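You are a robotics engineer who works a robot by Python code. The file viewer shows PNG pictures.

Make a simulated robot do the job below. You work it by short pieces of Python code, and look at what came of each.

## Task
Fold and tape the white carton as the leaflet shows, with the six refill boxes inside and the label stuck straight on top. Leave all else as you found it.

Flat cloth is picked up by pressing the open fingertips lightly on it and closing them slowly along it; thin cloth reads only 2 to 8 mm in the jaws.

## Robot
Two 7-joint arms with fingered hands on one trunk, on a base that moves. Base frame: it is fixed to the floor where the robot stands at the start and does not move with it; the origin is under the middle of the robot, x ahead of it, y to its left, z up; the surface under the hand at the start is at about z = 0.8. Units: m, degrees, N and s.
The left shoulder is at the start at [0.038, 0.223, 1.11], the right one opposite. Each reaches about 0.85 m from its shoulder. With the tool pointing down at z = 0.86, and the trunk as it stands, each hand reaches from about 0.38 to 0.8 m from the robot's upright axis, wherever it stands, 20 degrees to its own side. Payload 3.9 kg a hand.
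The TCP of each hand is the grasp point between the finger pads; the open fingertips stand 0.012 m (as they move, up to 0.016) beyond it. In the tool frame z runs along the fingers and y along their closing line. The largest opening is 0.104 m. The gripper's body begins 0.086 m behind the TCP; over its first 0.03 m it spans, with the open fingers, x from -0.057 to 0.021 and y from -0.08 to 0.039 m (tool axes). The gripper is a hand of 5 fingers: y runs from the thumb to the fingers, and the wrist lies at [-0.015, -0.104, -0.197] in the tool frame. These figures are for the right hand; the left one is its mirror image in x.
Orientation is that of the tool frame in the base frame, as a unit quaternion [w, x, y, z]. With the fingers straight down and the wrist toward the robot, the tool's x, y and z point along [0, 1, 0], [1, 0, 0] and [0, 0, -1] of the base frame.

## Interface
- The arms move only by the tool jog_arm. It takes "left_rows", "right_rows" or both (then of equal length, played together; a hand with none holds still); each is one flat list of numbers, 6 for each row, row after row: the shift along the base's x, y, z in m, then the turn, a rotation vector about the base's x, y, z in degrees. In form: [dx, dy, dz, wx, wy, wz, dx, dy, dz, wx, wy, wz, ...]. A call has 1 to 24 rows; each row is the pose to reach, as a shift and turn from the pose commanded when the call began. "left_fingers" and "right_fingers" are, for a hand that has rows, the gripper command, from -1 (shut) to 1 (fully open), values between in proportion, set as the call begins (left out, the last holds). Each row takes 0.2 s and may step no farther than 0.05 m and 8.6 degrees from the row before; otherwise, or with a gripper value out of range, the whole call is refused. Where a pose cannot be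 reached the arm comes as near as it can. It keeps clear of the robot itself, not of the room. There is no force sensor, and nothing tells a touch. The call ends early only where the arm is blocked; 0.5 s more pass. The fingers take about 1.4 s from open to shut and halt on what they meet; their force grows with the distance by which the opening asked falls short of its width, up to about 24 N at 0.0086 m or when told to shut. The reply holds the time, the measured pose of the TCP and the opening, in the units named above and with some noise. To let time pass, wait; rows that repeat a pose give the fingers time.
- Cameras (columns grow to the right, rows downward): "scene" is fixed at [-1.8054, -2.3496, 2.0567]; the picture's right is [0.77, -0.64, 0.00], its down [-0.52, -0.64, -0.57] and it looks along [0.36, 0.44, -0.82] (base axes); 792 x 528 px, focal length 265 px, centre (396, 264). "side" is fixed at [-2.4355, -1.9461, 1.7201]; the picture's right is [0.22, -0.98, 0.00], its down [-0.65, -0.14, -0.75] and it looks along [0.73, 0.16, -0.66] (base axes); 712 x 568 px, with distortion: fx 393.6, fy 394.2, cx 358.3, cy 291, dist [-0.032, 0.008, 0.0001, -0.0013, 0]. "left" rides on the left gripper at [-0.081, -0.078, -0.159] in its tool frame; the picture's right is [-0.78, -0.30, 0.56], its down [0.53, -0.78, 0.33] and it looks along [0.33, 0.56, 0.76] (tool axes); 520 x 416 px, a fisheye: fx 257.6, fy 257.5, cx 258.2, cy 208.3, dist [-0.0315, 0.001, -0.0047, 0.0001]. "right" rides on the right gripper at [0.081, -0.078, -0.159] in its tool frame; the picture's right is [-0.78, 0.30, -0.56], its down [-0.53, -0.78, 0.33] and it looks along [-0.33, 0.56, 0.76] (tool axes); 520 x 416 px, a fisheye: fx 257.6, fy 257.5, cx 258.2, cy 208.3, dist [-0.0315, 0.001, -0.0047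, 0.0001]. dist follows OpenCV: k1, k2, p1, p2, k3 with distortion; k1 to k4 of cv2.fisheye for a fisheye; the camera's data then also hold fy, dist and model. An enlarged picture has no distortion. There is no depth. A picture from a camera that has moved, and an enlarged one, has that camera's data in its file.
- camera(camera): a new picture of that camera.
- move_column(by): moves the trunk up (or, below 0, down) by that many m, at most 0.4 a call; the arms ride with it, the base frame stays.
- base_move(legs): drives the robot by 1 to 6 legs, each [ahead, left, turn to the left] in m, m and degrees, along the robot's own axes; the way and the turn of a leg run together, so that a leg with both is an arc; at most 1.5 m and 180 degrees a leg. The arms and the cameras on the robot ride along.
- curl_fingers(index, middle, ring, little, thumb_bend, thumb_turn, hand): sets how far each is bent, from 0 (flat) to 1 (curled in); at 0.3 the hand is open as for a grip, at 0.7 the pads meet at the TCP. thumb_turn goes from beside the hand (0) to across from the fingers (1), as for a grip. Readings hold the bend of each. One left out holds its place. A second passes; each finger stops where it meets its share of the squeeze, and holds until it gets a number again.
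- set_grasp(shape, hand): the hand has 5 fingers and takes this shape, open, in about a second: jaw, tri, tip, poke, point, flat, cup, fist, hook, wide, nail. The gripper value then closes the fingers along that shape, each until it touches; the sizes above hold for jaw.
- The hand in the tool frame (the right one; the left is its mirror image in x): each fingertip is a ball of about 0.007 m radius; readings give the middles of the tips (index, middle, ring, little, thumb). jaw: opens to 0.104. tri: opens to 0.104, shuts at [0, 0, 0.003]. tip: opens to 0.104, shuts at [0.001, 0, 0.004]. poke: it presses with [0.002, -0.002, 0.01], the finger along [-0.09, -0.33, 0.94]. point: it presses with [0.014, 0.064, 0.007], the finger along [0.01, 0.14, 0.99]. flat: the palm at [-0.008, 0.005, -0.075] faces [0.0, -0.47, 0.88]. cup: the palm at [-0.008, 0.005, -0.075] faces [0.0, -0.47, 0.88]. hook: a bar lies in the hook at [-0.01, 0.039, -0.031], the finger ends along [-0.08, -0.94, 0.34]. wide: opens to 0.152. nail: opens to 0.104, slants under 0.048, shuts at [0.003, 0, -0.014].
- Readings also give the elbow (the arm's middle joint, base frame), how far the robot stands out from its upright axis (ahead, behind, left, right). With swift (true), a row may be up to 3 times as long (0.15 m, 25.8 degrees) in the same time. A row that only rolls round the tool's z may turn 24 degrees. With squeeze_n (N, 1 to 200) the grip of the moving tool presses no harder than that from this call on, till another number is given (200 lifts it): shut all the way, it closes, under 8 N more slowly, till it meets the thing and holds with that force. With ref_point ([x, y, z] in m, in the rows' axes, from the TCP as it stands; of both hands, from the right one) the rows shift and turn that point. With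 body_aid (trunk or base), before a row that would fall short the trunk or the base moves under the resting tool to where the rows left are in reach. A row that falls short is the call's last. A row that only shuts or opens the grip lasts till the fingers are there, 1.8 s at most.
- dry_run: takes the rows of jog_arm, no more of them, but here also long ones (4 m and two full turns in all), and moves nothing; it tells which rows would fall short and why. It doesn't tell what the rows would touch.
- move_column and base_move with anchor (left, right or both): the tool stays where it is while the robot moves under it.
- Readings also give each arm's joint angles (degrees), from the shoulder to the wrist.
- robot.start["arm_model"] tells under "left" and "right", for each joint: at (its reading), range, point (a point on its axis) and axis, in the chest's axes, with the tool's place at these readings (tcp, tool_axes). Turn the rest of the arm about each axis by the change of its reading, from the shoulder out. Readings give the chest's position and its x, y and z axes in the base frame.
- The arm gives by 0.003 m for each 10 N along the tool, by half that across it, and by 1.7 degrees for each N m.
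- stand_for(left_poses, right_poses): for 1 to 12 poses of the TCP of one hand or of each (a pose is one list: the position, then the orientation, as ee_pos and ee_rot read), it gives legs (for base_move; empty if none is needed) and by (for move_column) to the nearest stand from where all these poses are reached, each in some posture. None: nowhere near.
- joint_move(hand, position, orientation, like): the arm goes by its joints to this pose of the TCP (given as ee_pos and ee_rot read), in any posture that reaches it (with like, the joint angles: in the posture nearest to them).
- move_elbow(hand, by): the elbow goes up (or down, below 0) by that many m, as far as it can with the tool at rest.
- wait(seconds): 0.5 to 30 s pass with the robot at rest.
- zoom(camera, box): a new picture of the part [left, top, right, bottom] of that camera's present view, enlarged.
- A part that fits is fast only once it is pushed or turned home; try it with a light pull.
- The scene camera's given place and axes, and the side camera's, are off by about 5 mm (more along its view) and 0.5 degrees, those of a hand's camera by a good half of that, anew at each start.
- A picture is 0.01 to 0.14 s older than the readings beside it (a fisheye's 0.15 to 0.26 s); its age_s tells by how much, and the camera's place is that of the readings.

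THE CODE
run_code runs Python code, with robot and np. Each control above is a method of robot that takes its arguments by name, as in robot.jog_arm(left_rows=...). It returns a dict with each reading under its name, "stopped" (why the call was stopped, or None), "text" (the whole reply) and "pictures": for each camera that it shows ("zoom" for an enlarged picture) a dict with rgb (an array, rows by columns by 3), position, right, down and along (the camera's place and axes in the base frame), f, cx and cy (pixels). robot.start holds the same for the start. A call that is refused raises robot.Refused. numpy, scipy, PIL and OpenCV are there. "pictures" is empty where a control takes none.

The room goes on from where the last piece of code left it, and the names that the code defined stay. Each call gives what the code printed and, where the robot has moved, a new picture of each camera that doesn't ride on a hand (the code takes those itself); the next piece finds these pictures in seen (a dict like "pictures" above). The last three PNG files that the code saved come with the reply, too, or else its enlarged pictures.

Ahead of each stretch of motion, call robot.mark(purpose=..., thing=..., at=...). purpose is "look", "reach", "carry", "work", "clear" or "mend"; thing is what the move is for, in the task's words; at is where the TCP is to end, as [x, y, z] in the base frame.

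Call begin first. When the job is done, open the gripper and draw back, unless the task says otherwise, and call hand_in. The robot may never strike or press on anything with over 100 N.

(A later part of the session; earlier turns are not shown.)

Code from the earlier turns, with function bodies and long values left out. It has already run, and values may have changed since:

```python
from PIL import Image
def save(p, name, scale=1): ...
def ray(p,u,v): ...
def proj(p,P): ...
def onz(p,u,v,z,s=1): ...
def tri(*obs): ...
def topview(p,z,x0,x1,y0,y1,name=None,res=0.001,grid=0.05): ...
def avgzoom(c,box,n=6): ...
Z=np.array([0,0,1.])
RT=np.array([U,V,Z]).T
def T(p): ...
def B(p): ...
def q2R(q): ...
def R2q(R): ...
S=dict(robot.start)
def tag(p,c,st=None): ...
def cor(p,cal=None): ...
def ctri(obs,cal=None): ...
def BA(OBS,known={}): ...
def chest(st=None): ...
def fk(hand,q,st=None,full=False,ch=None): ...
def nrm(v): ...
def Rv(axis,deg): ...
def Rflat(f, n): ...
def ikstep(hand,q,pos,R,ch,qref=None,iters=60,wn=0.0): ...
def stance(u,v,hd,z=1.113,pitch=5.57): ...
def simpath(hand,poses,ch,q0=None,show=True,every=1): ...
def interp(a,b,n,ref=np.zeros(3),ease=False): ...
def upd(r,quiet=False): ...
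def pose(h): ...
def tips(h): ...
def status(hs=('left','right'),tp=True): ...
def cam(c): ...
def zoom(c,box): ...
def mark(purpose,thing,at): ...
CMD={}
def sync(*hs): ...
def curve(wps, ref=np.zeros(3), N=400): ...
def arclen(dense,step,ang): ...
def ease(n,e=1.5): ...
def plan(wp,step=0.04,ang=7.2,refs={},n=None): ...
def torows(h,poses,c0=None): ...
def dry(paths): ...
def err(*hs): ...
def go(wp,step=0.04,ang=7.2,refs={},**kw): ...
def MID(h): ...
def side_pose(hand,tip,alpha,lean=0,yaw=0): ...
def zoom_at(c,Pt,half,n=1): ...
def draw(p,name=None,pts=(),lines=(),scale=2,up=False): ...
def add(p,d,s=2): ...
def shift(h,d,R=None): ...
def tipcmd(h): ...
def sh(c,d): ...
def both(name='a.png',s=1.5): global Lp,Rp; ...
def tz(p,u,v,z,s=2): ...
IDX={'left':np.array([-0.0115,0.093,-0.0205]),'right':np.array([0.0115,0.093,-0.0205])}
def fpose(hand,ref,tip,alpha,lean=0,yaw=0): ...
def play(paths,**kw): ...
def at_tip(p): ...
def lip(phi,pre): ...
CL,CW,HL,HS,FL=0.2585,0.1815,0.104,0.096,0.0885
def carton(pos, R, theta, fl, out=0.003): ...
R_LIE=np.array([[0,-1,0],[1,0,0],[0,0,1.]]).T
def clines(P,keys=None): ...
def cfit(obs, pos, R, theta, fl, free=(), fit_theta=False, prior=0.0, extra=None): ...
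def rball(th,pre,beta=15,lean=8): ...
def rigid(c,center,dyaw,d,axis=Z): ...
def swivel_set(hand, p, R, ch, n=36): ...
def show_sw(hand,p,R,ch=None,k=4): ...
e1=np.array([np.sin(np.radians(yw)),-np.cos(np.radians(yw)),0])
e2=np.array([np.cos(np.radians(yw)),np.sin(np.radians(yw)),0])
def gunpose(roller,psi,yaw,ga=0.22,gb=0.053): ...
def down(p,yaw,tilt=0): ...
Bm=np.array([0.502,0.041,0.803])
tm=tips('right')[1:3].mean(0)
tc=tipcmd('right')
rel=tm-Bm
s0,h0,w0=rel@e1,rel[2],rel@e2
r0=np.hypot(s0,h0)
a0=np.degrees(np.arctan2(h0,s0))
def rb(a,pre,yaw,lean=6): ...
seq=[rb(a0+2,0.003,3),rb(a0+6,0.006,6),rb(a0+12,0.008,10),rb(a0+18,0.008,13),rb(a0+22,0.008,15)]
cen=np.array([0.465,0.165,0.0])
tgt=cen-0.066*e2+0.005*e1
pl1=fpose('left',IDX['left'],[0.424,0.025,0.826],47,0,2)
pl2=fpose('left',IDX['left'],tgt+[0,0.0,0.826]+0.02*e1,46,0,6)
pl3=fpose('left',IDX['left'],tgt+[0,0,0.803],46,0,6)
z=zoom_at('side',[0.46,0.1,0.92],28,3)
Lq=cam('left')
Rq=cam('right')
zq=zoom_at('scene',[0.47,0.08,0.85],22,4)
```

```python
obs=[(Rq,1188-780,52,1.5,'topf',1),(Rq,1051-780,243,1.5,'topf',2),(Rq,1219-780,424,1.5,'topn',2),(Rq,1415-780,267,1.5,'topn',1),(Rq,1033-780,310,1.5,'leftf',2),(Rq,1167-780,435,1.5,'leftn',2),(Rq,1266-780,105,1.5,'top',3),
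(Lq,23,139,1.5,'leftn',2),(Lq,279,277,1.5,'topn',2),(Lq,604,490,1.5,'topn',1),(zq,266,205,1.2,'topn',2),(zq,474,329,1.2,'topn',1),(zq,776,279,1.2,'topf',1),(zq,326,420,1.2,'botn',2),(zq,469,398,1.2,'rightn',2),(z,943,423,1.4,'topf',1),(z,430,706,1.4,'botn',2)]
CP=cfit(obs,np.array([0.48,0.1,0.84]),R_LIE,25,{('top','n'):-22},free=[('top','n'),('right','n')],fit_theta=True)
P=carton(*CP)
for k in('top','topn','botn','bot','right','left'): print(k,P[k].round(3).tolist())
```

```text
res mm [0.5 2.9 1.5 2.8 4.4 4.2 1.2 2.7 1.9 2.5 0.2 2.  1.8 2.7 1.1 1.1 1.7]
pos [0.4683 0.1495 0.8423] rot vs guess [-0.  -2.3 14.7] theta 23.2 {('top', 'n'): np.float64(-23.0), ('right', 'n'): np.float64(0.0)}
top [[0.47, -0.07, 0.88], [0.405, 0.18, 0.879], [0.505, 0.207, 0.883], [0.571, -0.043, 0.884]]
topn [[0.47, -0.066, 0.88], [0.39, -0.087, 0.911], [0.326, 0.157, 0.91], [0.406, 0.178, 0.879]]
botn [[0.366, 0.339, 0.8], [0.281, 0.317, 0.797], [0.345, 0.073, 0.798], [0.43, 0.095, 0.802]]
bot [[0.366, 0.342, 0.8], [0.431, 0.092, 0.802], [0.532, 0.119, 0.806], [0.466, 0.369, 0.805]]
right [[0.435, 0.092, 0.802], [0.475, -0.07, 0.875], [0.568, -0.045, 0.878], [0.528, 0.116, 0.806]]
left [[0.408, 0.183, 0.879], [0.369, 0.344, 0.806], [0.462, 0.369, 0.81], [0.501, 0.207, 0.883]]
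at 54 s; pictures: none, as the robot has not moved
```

```python
yw=14.7; e1=np.array([np.sin(np.radians(yw)),-np.cos(np.radians(yw)),0]); e2=np.array([np.cos(np.radians(yw)),np.sin(np.radians(yw)),0])
Am=np.array([0.416,0.3555,0.8]); Bm=np.array([0.4815,0.1055,0.803])
RL={'left':np.array([0.0438,0.0863,-0.0285]),'right':np.array([-0.0425,0.084,-0.026])}  # between ring and little tips
w=[fpose('left',IDX['left'],[0.395,0.145,0.822],44,0,3),fpose('left',IDX['left'],[0.315,0.135,0.83],36,0,-12),fpose('left',IDX['left'],[0.29,0.20,0.885],32,0,-18),fpose('left',IDX['left'],[0.33,0.30,0.90],36,0,-5)]
pA=fpose('left',RL['left'],Am-0.02*e1+[0,0,0.03],40,0,yw); print(pA[0]+pA[1]@[0,-0.104,-0.197])
paths=plan({'left':w+[pA]},refs=IDX); print(len(paths['left']))
simpath('left',paths['left'],chest(),every=2); dry(paths)
```

```text
[0.24   0.3913 1.0224]
14
0 [-11  35 -22 127  29 -50 110] err 0.000 elbow [-0.079  0.322  0.944] wrist [0.193 0.193 0.979]
2 [-22  51 -21 131  40 -30  99] err 0.000 elbow [-0.121  0.382  1.011] wrist [0.136 0.228 0.967]
4 [-32  76 -23 132  52  -2  91] err 0.000 elbow [-0.099  0.454  1.13 ] wrist [0.095 0.28  0.975]
6 [-41 107 -26 129  67  30  90] err 0.000 elbow [0.004 0.472 1.27 ] wrist [0.09  0.35  1.006]
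8 [-34 113 -30 126  77  33  97] err 0.000 elbow [0.016 0.463 1.306] wrist [0.112 0.382 1.03 ]
10 [-37 108 -16 119  88  21  97] err 0.000 elbow [0.005 0.47  1.278] wrist [0.16  0.394 1.029]
12 [-61 112  11 111 112  19  85] err 0.000 elbow [0.052 0.468 1.257] wrist [0.218 0.391 1.015]
13 [-64 115  13 109 116  21  85] err 0.000 elbow [0.072 0.463 1.259] wrist [0.23  0.389 1.011]
dry: every row is in reach
at 54 s; pictures: scene, side
```

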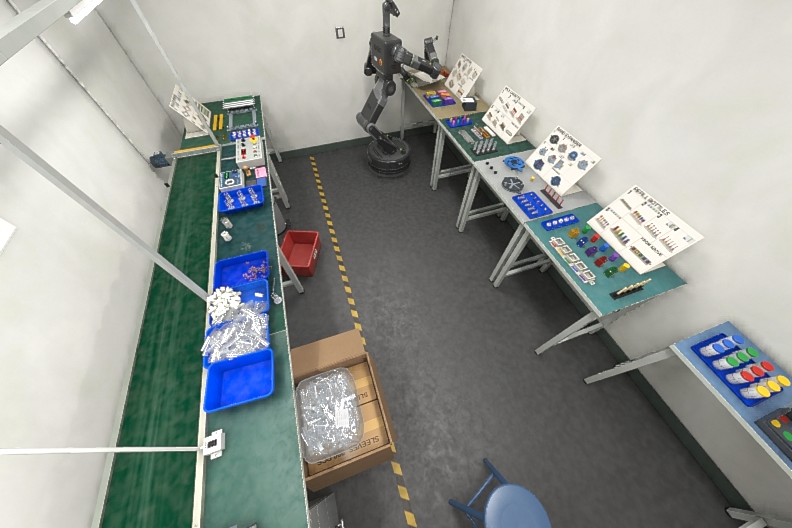

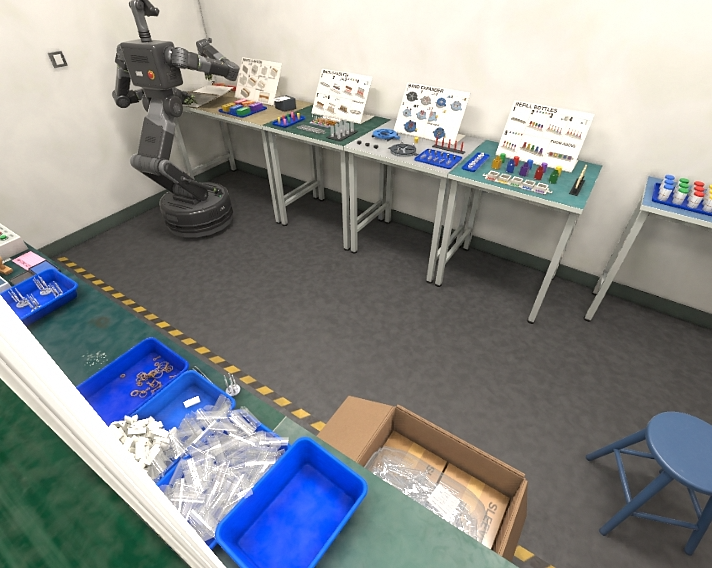

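```python
mark('clear','white carton',CMD['left'][0]+[-0.11,-0.04,0.02])
go({'left':[shift('left',[-0.004,0,0.018])]},step=0.012)
def base_to(u,v,hd,**kw):
    x,y,h0=S['robot x, y, heading']; d=B([u,v,0])-np.array([x,y,0]); dh=hd-20.6-h0
    Rm=Rv(Z,h0+dh/2); loc=Rm.T@d; k=1 if abs(dh)<1e-3 else np.radians(dh/2)/np.sin(np.radians(dh/2))
    r=upd(robot.base_move(legs=[[round(float(loc[0]*k),4),round(float(loc[1]*k),4),round(float(dh),2)]],**kw)); return r
base_to(-0.10,-0.11,10.1); sync()
r=upd(robot.set_grasp(shape='flat',hand='left')); sync()
status()
z=zoom_at('side',[0.36,0.1,0.90],34,2); draw(z,'b.png',tips('left'),clines(P),scale=1.3)
```

```text
left tcp [0.2293 0.0378 0.8649] q [-10  32 -22 129  26 -54 112] elbow [-0.19   0.273  0.936] bend [0.0, 0.03, 0.02, 0.0, 0.2, 0.13] w 0.0961
   tips [[0.2806, 0.11, 0.8193], [0.2723, 0.1029, 0.7979], [0.2499, 0.105, 0.7891], [0.2172, 0.1029, 0.7912], [0.2709, 0.1088, 0.8755]]
right tcp [0.33   0.028  1.0673] q [  66   26  -60  112 -116   78  -24] elbow [ 0.244 -0.407  1.097] bend [0.0, 0.0, 0.0, 0.0, 0.7, 0.0] w 0.0
   tips [[0.3836, -0.0189, 0.9977], [0.3674, -0.0227, 0.9785], [0.3439, -0.0283, 0.98], [0.3155, -0.0384, 0.9932], [0.3927, -0.0241, 1.0515]]
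t 58.0 robot [-0.105 -0.105] 9.7 chest [-0.129 -0.112  1.215] pitch 0.9 [-0.33, 0.062]
at 58 s; pictures: scene, side, b.png
```

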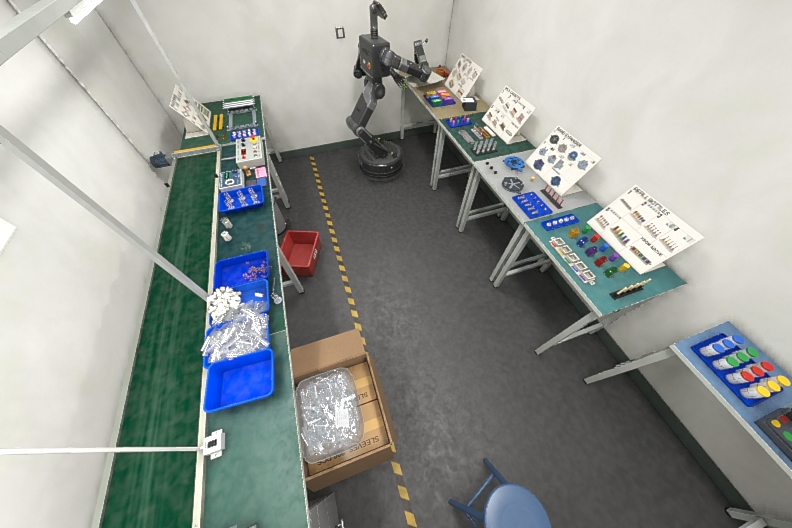

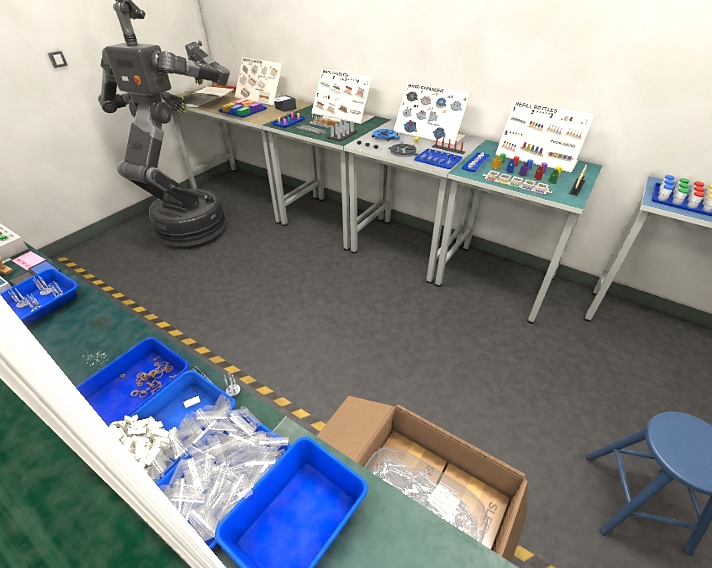

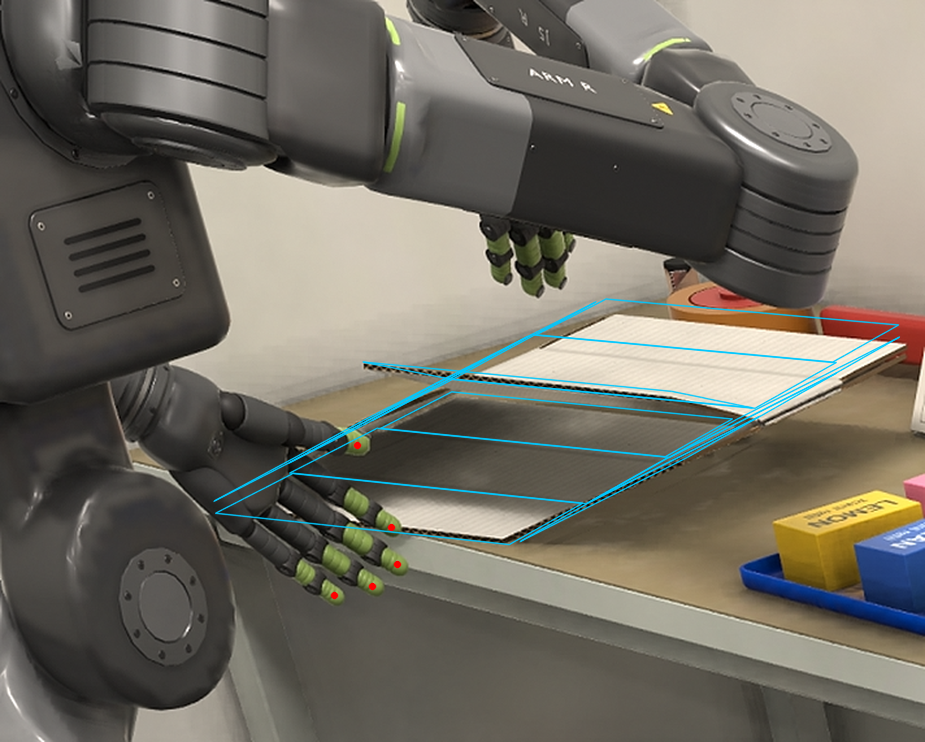

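```python
RING={'right':np.array([-0.032,0.0952,-0.0203]),'left':np.array([0.0332,0.0977,-0.0239])}
pC=fpose('right',RING['right'],Bm+0.205*e1+0.012*e2+[0,0,0.125],50,20,yw)
res=[r for r in swivel_set('right',*pC,chest()) if r[0][5]<0]; best=max(res,key=lambda r:min(r[3],35)-abs(r[0][1]-20)*0.2); print(best)
qa=np.array(S['right_joint angles'])
for s in np.linspace(0,1,7):
    p,R=fk('right',qa+(best[0]-qa)*s); print((T(p+R@MID('right'))).round(3),T(p+R@[0.081,-0.078,-0.159]).round(3))
w=[fpose('left',IDX['left'],[0.27,0.13,0.90],44,0,5),fpose('left',IDX['left'],[0.33,0.29,0.93],42,0,10)]
pA=fpose('left',RL['left'],Am-0.022*e1+[0,0,0.03],40,0,yw)
paths=plan({'left':w+[pA]},refs=IDX); print(len(paths['left']))
simpath('left',paths['left'],chest(),every=3)
```

```text
(array([ 41.8267,  18.6042, -21.6577,  82.4373,  62.2204, -63.7485, 102.3774]), array([ 0.1794, -0.384 ,  0.9915]), array([ 0.4295, -0.2548,  1.1037]), np.float64(41.60421247305575))
[ 0.354 -0.023  0.981] [ 0.376 -0.083  1.221]
[0.248 0.079 1.069] [ 0.394 -0.095  1.168]
[0.257 0.098 1.252] [ 0.369 -0.087  1.13 ]
[0.411 0.024 1.369] [ 0.338 -0.079  1.156]
[ 0.597 -0.079  1.3  ] [ 0.366 -0.107  1.215]
[ 0.661 -0.123  1.095] [ 0.452 -0.169  1.221]
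[ 0.557 -0.09   0.93 ] [ 0.524 -0.22   1.139]
13
0 [-10  33 -21 131  27 -56 113] err 0.000 elbow [-0.193  0.28   0.939] wrist [0.073 0.15  1.001]
3 [-10  45  -8 139  43 -58 115] err 0.000 elbow [-0.192  0.339  0.984] wrist [0.067 0.208 1.072]
6 [ -8  55   2 126  61 -50 106] err 0.000 elbow [-0.184  0.379  1.028] wrist [0.103 0.299 1.083]
9 [  7  53  -7 104  69 -47  92] err 0.000 elbow [-0.131  0.378  1.019] wrist [0.169 0.365 1.056]
12 [ 21  45 -14  84  71 -45  80] err 0.000 elbow [-0.071  0.354  0.999] wrist [0.23  0.391 1.011]
at 58 s; pictures: none, as the robot has not moved
```

```python
def jmove(h,pz,like=None):
    kw={} if like is None else {'like':[round(float(x),1) for x in like]}
    r=upd(robot.joint_move(hand=h,position=[float(x) for x in B(pz[0])],orientation=R2q(RT@pz[1]),**kw)); CMD[h]=pz; return r
mark('reach','white carton',pC[0])
try: r=jmove('right',pC,best[0])
except robot.Refused as ex: print('refused',ex)
status(['right']); err('right')
mark('reach','white carton',pA[0])
w=[fpose('left',IDX['left'],[0.275,0.20,0.875],40,0,2),fpose('left',IDX['left'],[0.33,0.31,0.895],40,0,8)]
paths=plan({'left':w+[pA]},refs=IDX); print(len(paths['left']))
play({'left':paths['left'][:6]}); status(['left'])
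```

```text
right tcp [ 0.5158 -0.0635  1.022 ] q [ 43  22 -27  83  65 -60 105] elbow [ 0.185 -0.401  1.002] bend [0.0, 0.0, 0.0, 0.0, 0.7, 0.0] w 0.0
   tips [[0.582, -0.0935, 0.954], [0.5704, -0.0899, 0.9316], [0.547, -0.0933, 0.9264], [0.516, -0.1038, 0.9298], [0.5785, -0.1149, 1.0043]]
t 63.2 robot [-0.105 -0.105] 9.7 chest [-0.129 -0.112  1.216] pitch 0.9 [-0.33, 0.062]
right dev mm [ 1.5  0.9 -0.4] deg [-0.15 -0.17 -0.33]
12
left tcp [0.2501 0.2115 0.9295] q [-17  67  -4 121  69 -28  98] elbow [-0.201  0.408  1.084] bend [0.0, 0.0, 0.0, 0.03, 0.32, 0.0] w 0.0961
   tips [[0.3068, 0.2844, 0.8912], [0.3005, 0.2837, 0.8671], [0.2796, 0.2809, 0.8565], [0.2465, 0.2754, 0.8558], [0.2907, 0.2835, 0.9427]]
t 65.5 robot [-0.105 -0.105] 9.7 chest [-0.129 -0.111  1.215] pitch 0.9 [-0.33, 0.062]
at 66 s; pictures: scene, side
```

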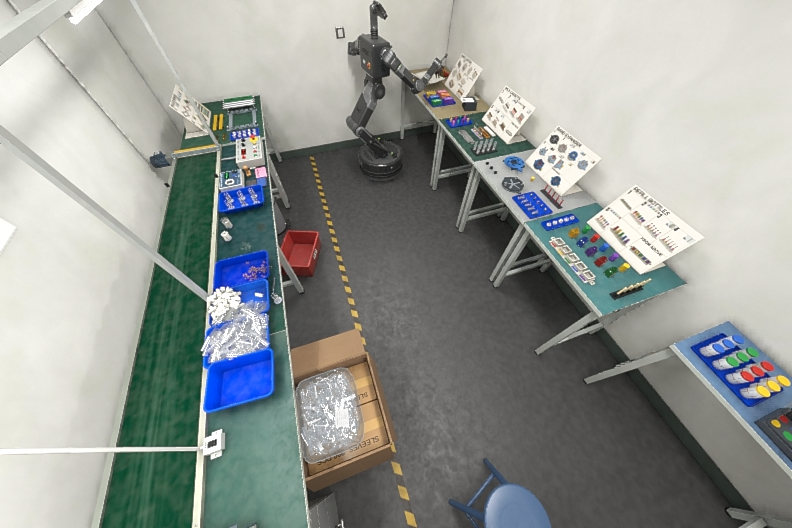

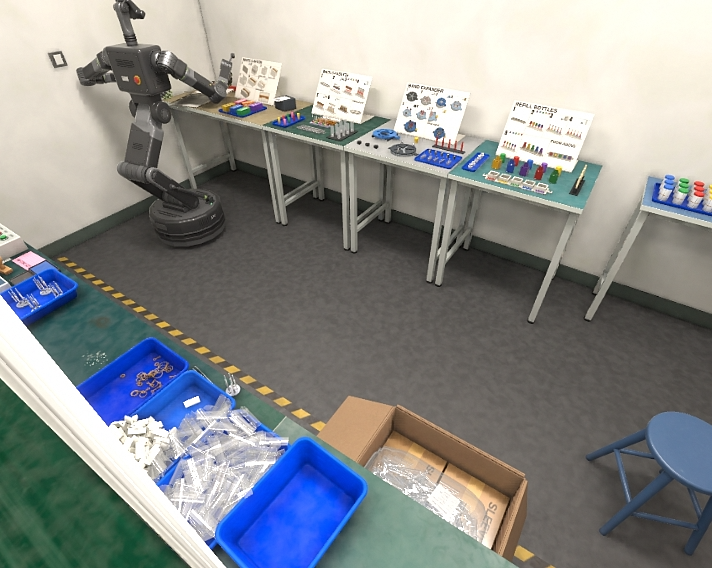

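```python
print(S['stands out'])
simpath('left',paths['left'][6:],chest(),every=2)
play({'left':paths['left'][6:]}); status(['left']); print(S['stands out'])
Lq=cam('left'); Rq=cam('right'); Image.fromarray(np.hstack([draw(Lq,scale=1.5),draw(Rq,scale=1.5)])).save('a.png')
z=zoom_at('side',[0.44,0.12,0.88],30,2); draw(z,'b.png',scale=1.3)
```

```text
[0.689, 0.349, 0.603, 0.412]
0 [-10  67  -7 116  72 -30  96] err 0.000 elbow [-0.186  0.41   1.082] wrist [0.106 0.34  1.04 ]
2 [  7  61 -16 102  76 -36  89] err 0.000 elbow [-0.142  0.4    1.052] wrist [0.159 0.373 1.033]
4 [ 21  51 -21  87  75 -39  83] err 0.000 elbow [-0.085  0.378  1.023] wrist [0.218 0.389 1.016]
5 [ 23  49 -22  84  74 -40  82] err 0.000 elbow [-0.073  0.372  1.019] wrist [0.23  0.391 1.011]
left tcp [0.4088 0.3075 0.9039] q [ 22  49 -21  84  74 -40  83] elbow [-0.071  0.372  1.015] bend [0.0, 0.0, 0.0, 0.03, 0.32, 0.0] w 0.0961
   tips [[0.453, 0.3884, 0.8653], [0.4469, 0.3867, 0.8413], [0.4266, 0.3806, 0.8307], [0.3948, 0.3699, 0.8302], [0.4375, 0.385, 0.9169]]
t 67.9 robot [-0.105 -0.105] 9.7 chest [-0.127 -0.112  1.215] pitch 1.0 [-0.33, 0.062]
[0.689, 0.349, 0.541, 0.412]
at 68 s; pictures: scene, side, a.png, b.png
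```

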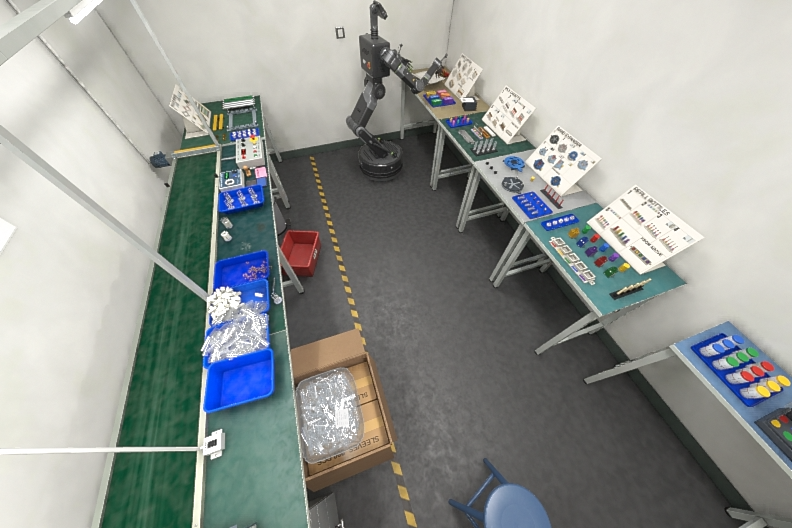

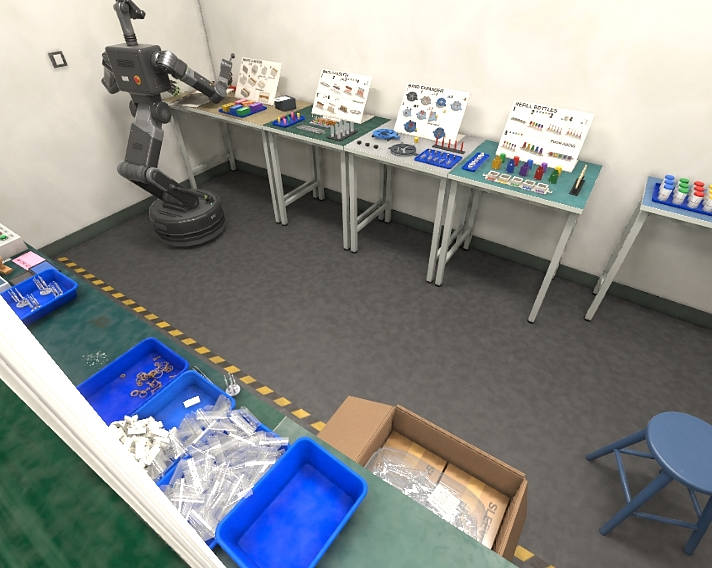

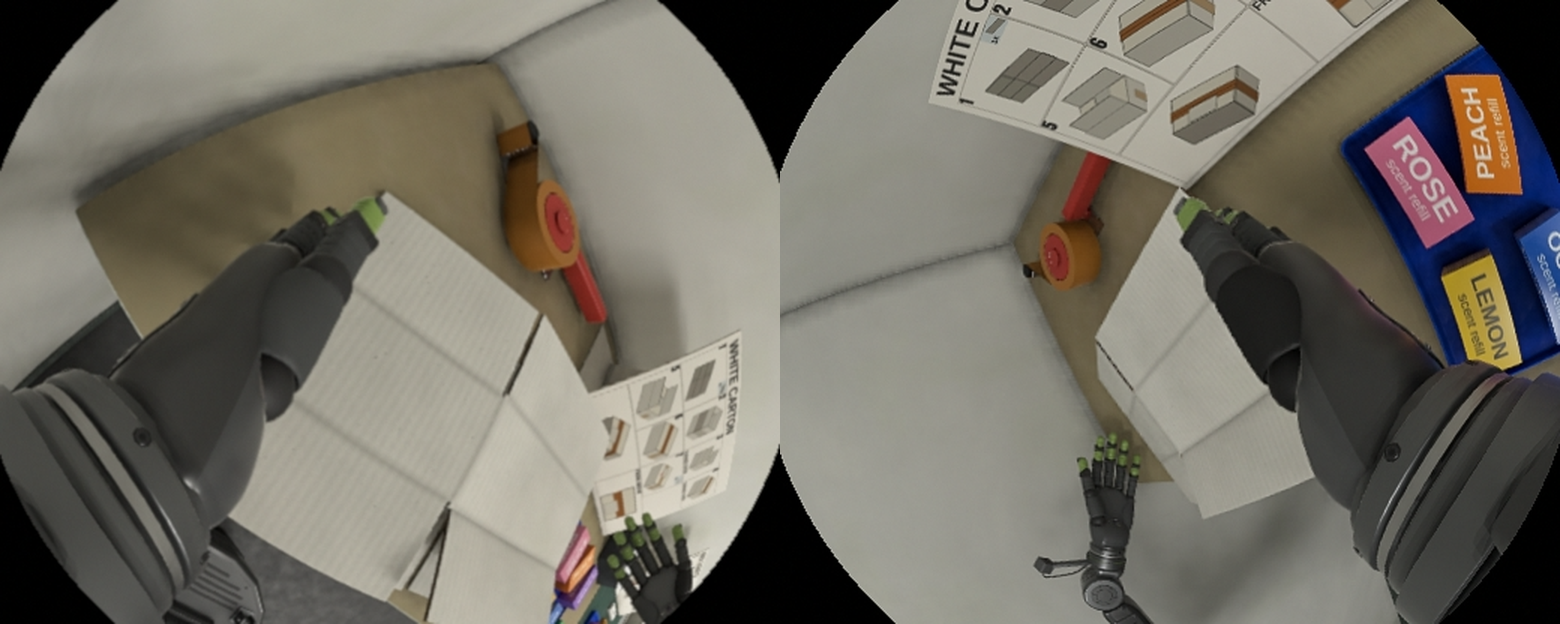

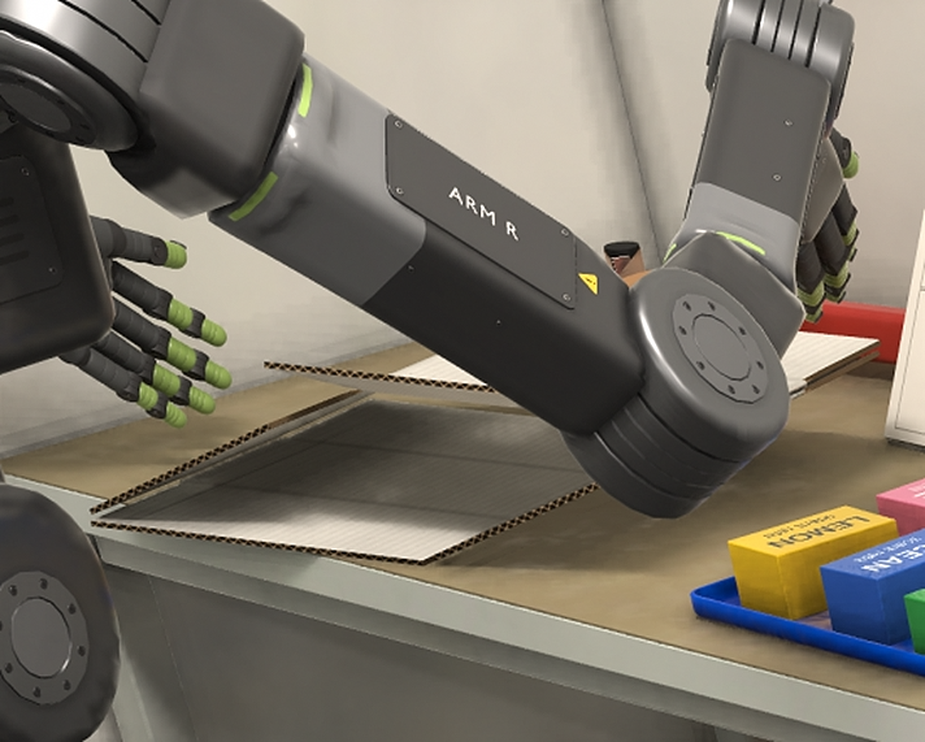

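```python
obs=[(Lq,386,191,1.5,'leftf',2),(Lq,541,313,1.5,'leftf',1),(Lq,387,600,1.5,'leftn',1),(Rq,1204-780,518,1.5,'topn',2),(Rq,1181-780,187,1.5,'topf',1),(Rq,1096-780,338,1.5,'topf',2),
(z,265,363,1.3,'topn',2),(z,91,527,1.3,'botn',1),(z,419,566,1.3,'botn',2),(z,880,340,1.3,'topf',1)]
CP=cfit(obs,np.array([0.468,0.15,0.84]),R_LIE,21,{('top','n'):-22},free=[('top','n')],fit_theta=True)
P=carton(*CP)
for k in('top','bot'): print(k,P[k].round(3).tolist())
```

```text
res mm [0.8 1.4 0.9 0.8 2.5 0.5 1.  2.6 2.2 1.4]
pos [0.469  0.1496 0.837 ] rot vs guess [ 0.2 -0.3 13.6] theta 22.3 {('top', 'n'): np.float64(-21.5)}
top [[0.468, -0.07, 0.874], [0.408, 0.181, 0.874], [0.509, 0.206, 0.875], [0.569, -0.046, 0.874]]
bot [[0.369, 0.345, 0.8], [0.429, 0.093, 0.799], [0.53, 0.118, 0.8], [0.47, 0.369, 0.8]]
at 68 s; pictures: none, as the robot has not moved
```

```python
A0=np.array([0.4195,0.357,0.803]); yw0=13.6
def axes(yw): return np.array([np.sin(np.radians(yw)),-np.cos(np.radians(yw)),0]),np.array([np.cos(np.radians(yw)),np.sin(np.radians(yw)),0])
def erect_poses(A,yw,th,gapL=0,gapR=0,leanR=12):
    e1,e2=axes(yw); a=np.radians(th)
    offL=0.0075 if th<=90 else (0.0105-0.0055*np.cos(a))/np.sin(a)-0.003*max(0,1-(th-90)/20)
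    pL=A-(offL+gapL)*e1-0.002*e2; pL[2]=0.8085
    L=fpose('left',RL['left'],pL,40,max(0,th-88),yw)
    C=A+e1*(CL+CW*np.cos(a))+Z*CW*np.sin(a); b=np.radians(max(th,90-leanR))
    d=-np.cos(b)*e1-np.sin(b)*Z; no=np.sin(b)*e1-np.cos(b)*Z
    Rr=fpose('right',RING['right'],C+0.024*d+(0.0105+gapR)*no+0.014*e2,50,leanR,yw)
    return L,Rr
L0_,R0_=erect_poses(A0,yw0,22.3,0.008,0.012)
p1=plan({'left':[L0_],'right':[sh(R0_,[0.002,-0.008,0.03]),R0_]},step=0.025,refs={'left':RL['left'],'right':RING['right']})
A1=np.array([0.470,0.245,0.803]); yw1=9
ths=[22.3,25,30,37,45,54,63,72,80,86,90]
fr=[(np.cos(np.radians(22.3))-np.cos(np.radians(t)))/np.cos(np.radians(22.3)) for t in ths]
pp=[erect_poses(A0+(A1-A0)*f,yw0+(yw1-yw0)*f,t,-0.001,-0.002) for t,f in zip(ths,fr)]
paths={'left':p1['left']+[p[0] for p in pp],'right':p1['right']+[p[1] for p in pp]}
simpath('left',paths['left'],chest(),every=8); simpath('right',paths['right'],chest(),every=8)
mark('work','white carton',pp[-1][1][0])
play(paths); status(); err()
Lq=cam('left'); Rq=cam('right'); Image.fromarray(np.hstack([draw(Lq,scale=1.5),draw(Rq,scale=1.5)])).save('a.png')
z=zoom_at('side',[0.44,0.12,0.90],30,2); draw(z,'b.png',scale=1.3)
```

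```text
0 [ 22  49 -21  84  74 -40  82] err 0.000 elbow [-0.072  0.37   1.016] wrist [0.23  0.391 1.009]
8 [ 23  46 -23  82  73 -39  80] err 0.000 elbow [-0.063  0.359  1.005] wrist [0.239 0.374 0.99 ]
16 [ 30  35 -29  81  62 -41  88] err 0.000 elbow [-0.014  0.318  0.984] wrist [0.288 0.289 0.988]
0 [ 43  22 -28  83  64 -60 105] err 0.000 elbow [ 0.185 -0.4    1.   ] wrist [ 0.427 -0.249  1.101]
8 [ 41  17 -34  82  51 -56 110] err 0.000 elbow [ 0.177 -0.373  0.984] wrist [ 0.407 -0.192  1.061]
16 [ 49  12 -35  88  42 -67 126] err 0.000 elbow [ 0.206 -0.34   1.013] wrist [ 0.39  -0.144  1.153]
left tcp [0.4563 0.1868 0.8863] q [ 29  35 -28  82  61 -42  88] elbow [-0.015  0.318  0.985] bend [0.0, 0.0, 0.0, 0.0, 0.32, 0.0] w 0.0961
   tips [[0.508, 0.2619, 0.8453], [0.5018, 0.26, 0.8213], [0.482, 0.2571, 0.811], [0.4482, 0.2515, 0.8103], [0.4924, 0.2615, 0.8969]]
right tcp [0.4961 0.0243 1.049 ] q [ 50  13 -35  88  42 -67 126] elbow [ 0.209 -0.34   1.013] bend [0.0, 0.0, 0.0, 0.0, 0.7, 0.0] w 0.0
   tips [[0.5605, -0.0211, 0.9881], [0.5495, -0.0188, 0.9651], [0.5275, -0.022, 0.9582], [0.4943, -0.0286, 0.9635], [0.5539, -0.0347, 1.0408]]
t 72.5 robot [-0.105 -0.105] 9.7 chest [-0.127 -0.112  1.215] pitch 1.0 [-0.33, 0.062]
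left dev mm [-0.9  1.1  1.6] deg [0.22 0.42 0.06]
right dev mm [ 0.6 -0.1 -0.5] deg [-0.48 -0.11 -0.02]
at 73 s; pictures: scene, side, a.png, b.png
```

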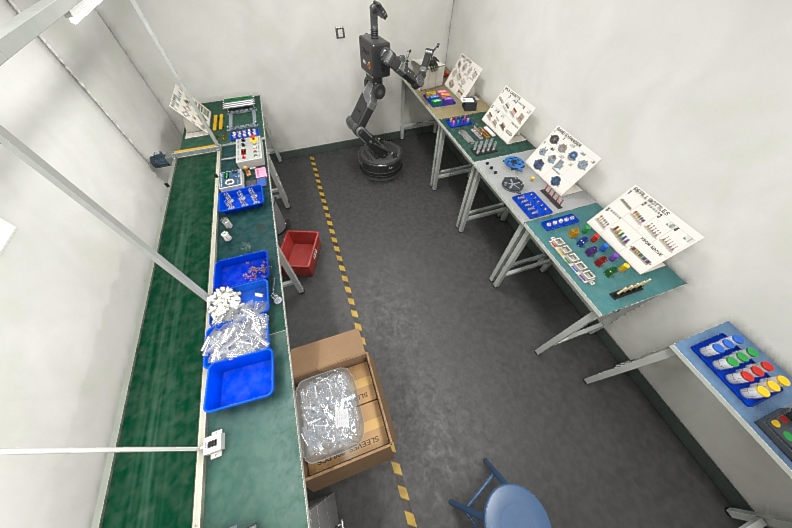

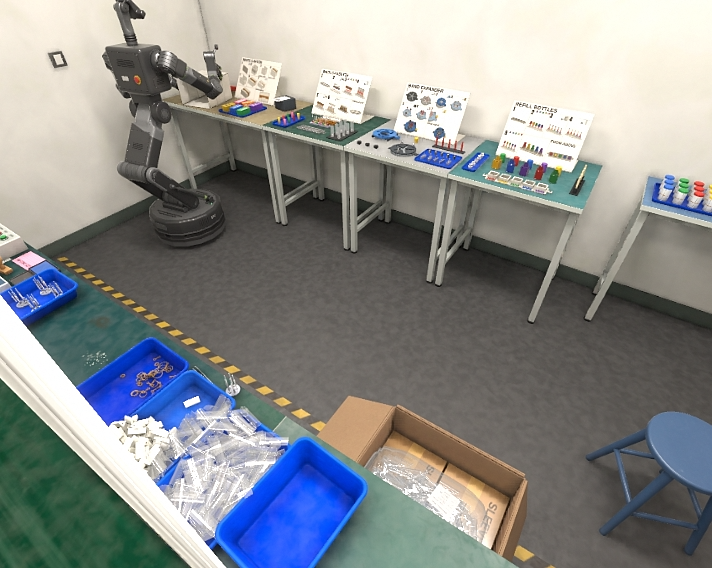

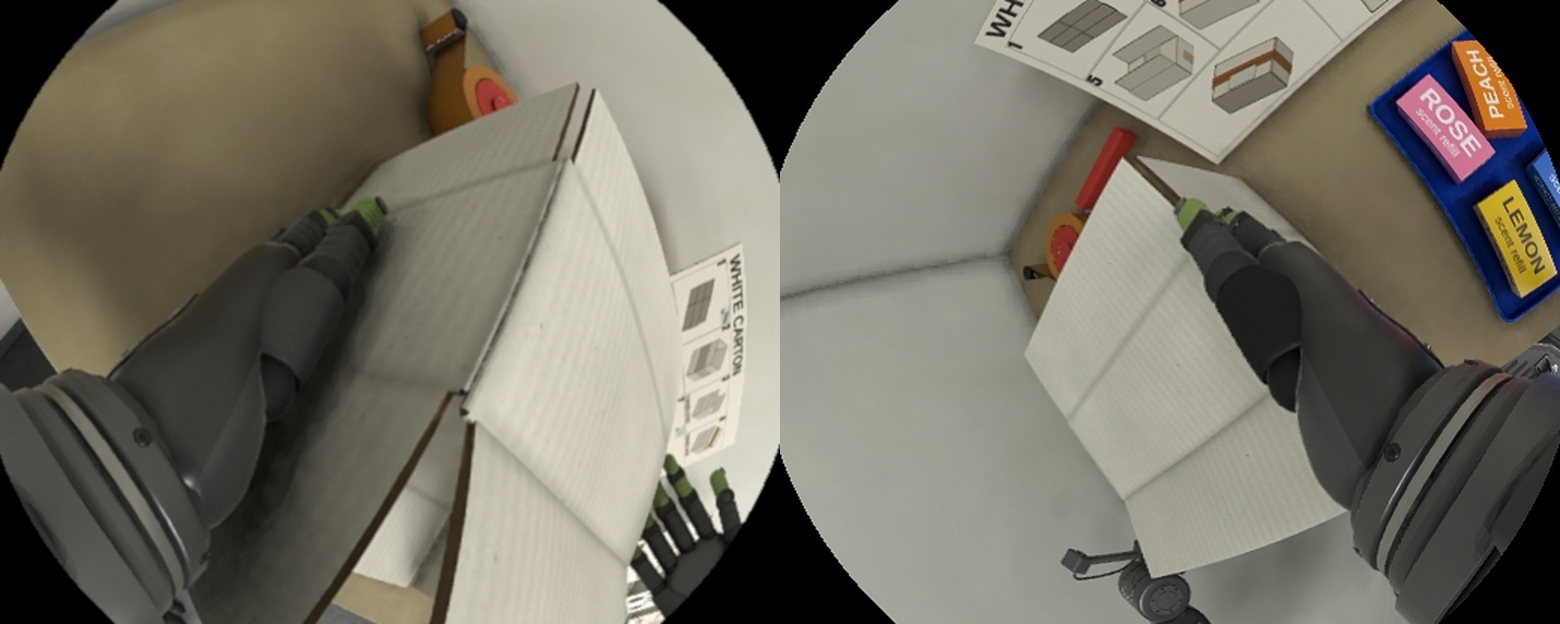

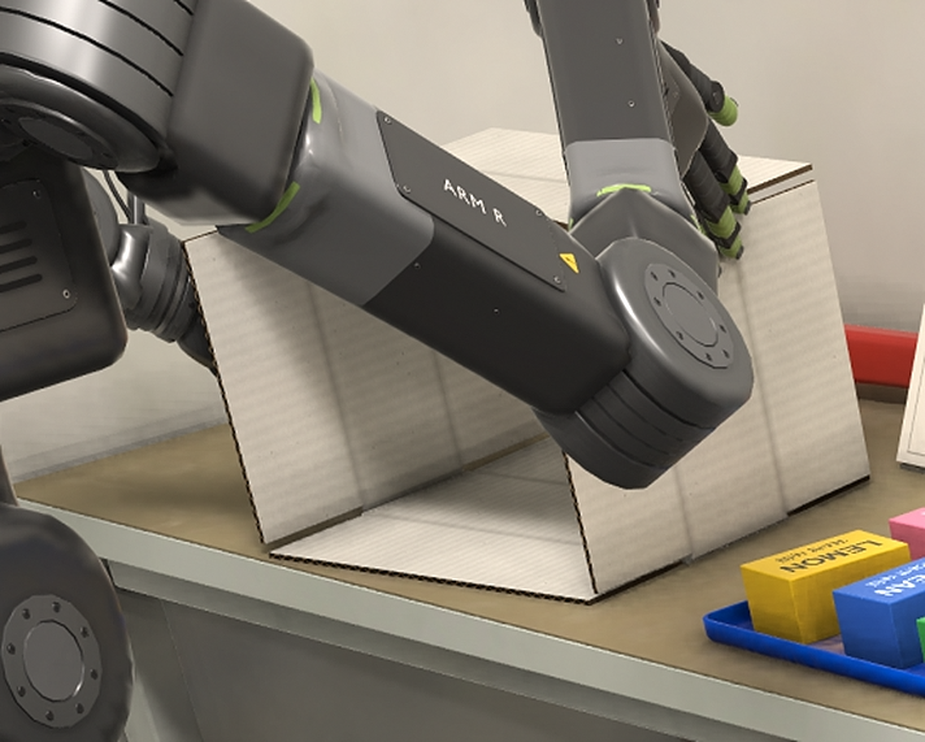

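```python
ths=[93,99,106,113,119,124,127,128]
pp=[erect_poses(A1,yw1,t,-0.001,-0.002) for t in ths]
paths={'left':[p[0] for p in pp],'right':[p[1] for p in pp]}
simpath('left',paths['left'],chest(),every=8); simpath('right',paths['right'],chest(),every=8)
mark('work','white carton',pp[-1][1][0])
play(paths); status(); err()
z=zoom_at('side',[0.44,0.15,0.90],30,2); draw(z,'b.png',scale=1.3)
```

```text
0 [ 29  35 -27  80  67 -40  84] err 0.000 elbow [-0.016  0.317  0.982] wrist [0.286 0.299 0.984]
7 [ 27  29  -9  56 113 -54  52] err 0.000 elbow [-0.008  0.291  0.965] wrist [0.271 0.394 0.909]
0 [ 50  11 -36  87  41 -67 127] err 0.000 elbow [ 0.208 -0.335  1.014] wrist [ 0.389 -0.136  1.153]
7 [ 51   0 -41  77  32 -61 131] err 0.000 elbow [ 0.203 -0.27   1.015] wrist [ 0.375 -0.046  1.124]
left tcp [0.4454 0.2565 0.9075] q [ 27  28  -8  57 112 -54  52] elbow [-0.01   0.289  0.965] bend [0.0, 0.0, 0.0, 0.0, 0.32, 0.0] w 0.0961
   tips [[0.5038, 0.293, 0.835], [0.5006, 0.2774, 0.8153], [0.4802, 0.2665, 0.808], [0.4466, 0.2621, 0.8079], [0.4828, 0.3236, 0.8742]]
right tcp [0.4815 0.1208 1.0225] q [ 52   2 -45  78  34 -60 133] elbow [ 0.21  -0.279  1.025] bend [0.0, 0.0, 0.02, 0.0, 0.7, 0.0] w 0.0
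   tips [[0.5461, 0.0755, 0.9618], [0.5362, 0.0782, 0.9388], [0.5115, 0.0773, 0.9331], [0.48, 0.068, 0.9369], [0.5394, 0.0619, 1.0145]]
t 74.7 robot [-0.105 -0.105] 9.7 chest [-0.127 -0.111  1.216] pitch 1.0 [-0.33, 0.062]
left dev mm [-0.7  1.3  0.1] deg [ 0.16 -0.13  0.07]
right dev mm [ 1.5 -1.1  1.2] deg [-0.46 -0.26  0.01]
at 75 s; pictures: scene, side, b.png
```

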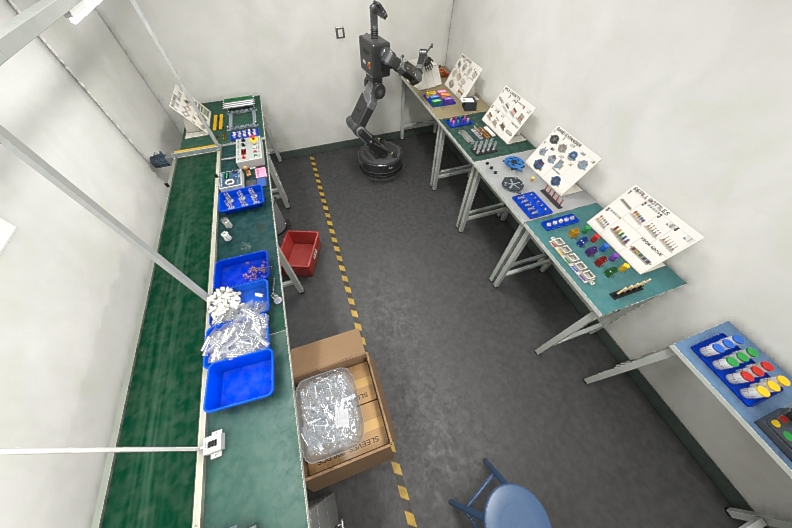

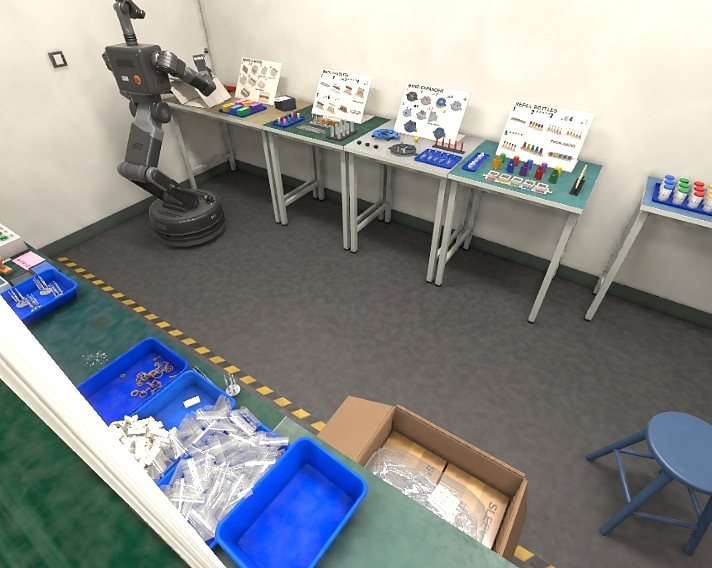

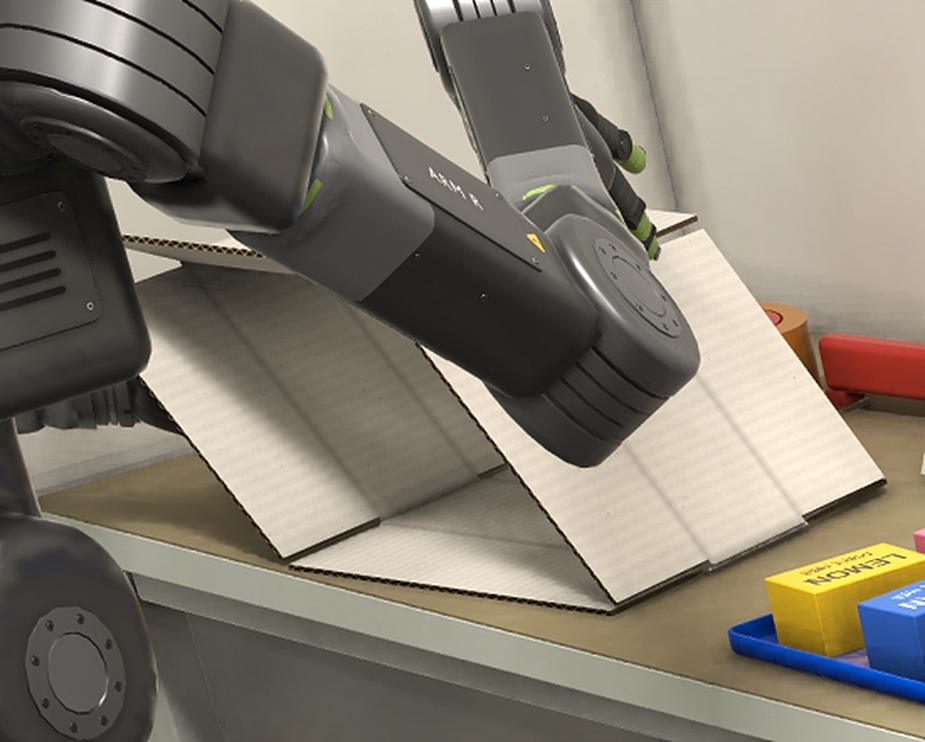

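```python
def cfit_lie(obs,pos,yw,theta,fl,free=()):
    def ex(P,pos,R,th,f): return [(P['bot'][i][2]-0.8)*2000 for i in range(4)]
    return cfit(obs,np.array(pos),Rv(Z,yw)@R_LIE,theta,fl,free=free,fit_theta=True,extra=ex)
obs=[(z,290,569,1.3,'botn',1),(z,611,612,1.3,'botn',2),(z,887,480,1.3,'rightf',1),(z,703,229,1.3,'rightf',2),(z,696,214,1.3,'topf',1)]
CP=cfit_lie(obs,[0.48,0.17,0.87],9,125,{('top','n'):-21.5})
ths=[125,119,112,104,97,91,87]
pp=[erect_poses(A1,yw1,t,-0.001,-0.002) for t in ths]
pl=[erect_poses(A1,yw1,max(t+3,94),0.001,0)[0] for t in ths]
mark('work','white carton',pp[-1][1][0])
play({'left':pl,'right':[p[1] for p in pp]}); status(); err()
Lq=cam('left'); Rq=cam('right'); Image.fromarray(np.hstack([draw(Lq,scale=1.5),draw(Rq,scale=1.5)])).save('a.png')
z=zoom_at('side',[0.44,0.12,0.90],30,2); draw(z,'b.png',scale=1.3)
```

```text
res mm [1.1 0.8 2.1 1.4 2.3]
pos [0.4818 0.178  0.8765] rot vs guess [-0.  -0.2  1.8] theta 125.9 {('top', 'n'): -21.5}
left tcp [0.4556 0.1959 0.8887] q [ 30  38 -30  80  70 -38  85] elbow [-0.02   0.326  0.989] bend [0.0, 0.0, 0.0, 0.0, 0.32, 0.0] w 0.0961
   tips [[0.5081, 0.2682, 0.8437], [0.5027, 0.2642, 0.8198], [0.4834, 0.2579, 0.8102], [0.4479, 0.2556, 0.8092], [0.4912, 0.2719, 0.8939]]
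right tcp [0.4971 0.0165 1.0509] q [ 51  16 -38  89  45 -65 128] elbow [ 0.212 -0.358  1.02 ] bend [0.0, 0.0, 0.0, 0.0, 0.7, 0.0] w 0.0
   tips [[0.5618, -0.0284, 0.9899], [0.5519, -0.0255, 0.967], [0.5278, -0.0288, 0.9596], [0.4957, -0.0358, 0.965], [0.5551, -0.0424, 1.0425]]
t 76.6 robot [-0.105 -0.105] 9.7 chest [-0.126 -0.111  1.215] pitch 1.0 [-0.33, 0.062]
left dev mm [-0.3  1.9 -0.2] deg [ 0.16 -0.14  0.22]
right dev mm [0.4 0.2 2.1] deg [-0.05 -0.32  0.05]
at 77 s; pictures: scene, side, a.png, b.png
```

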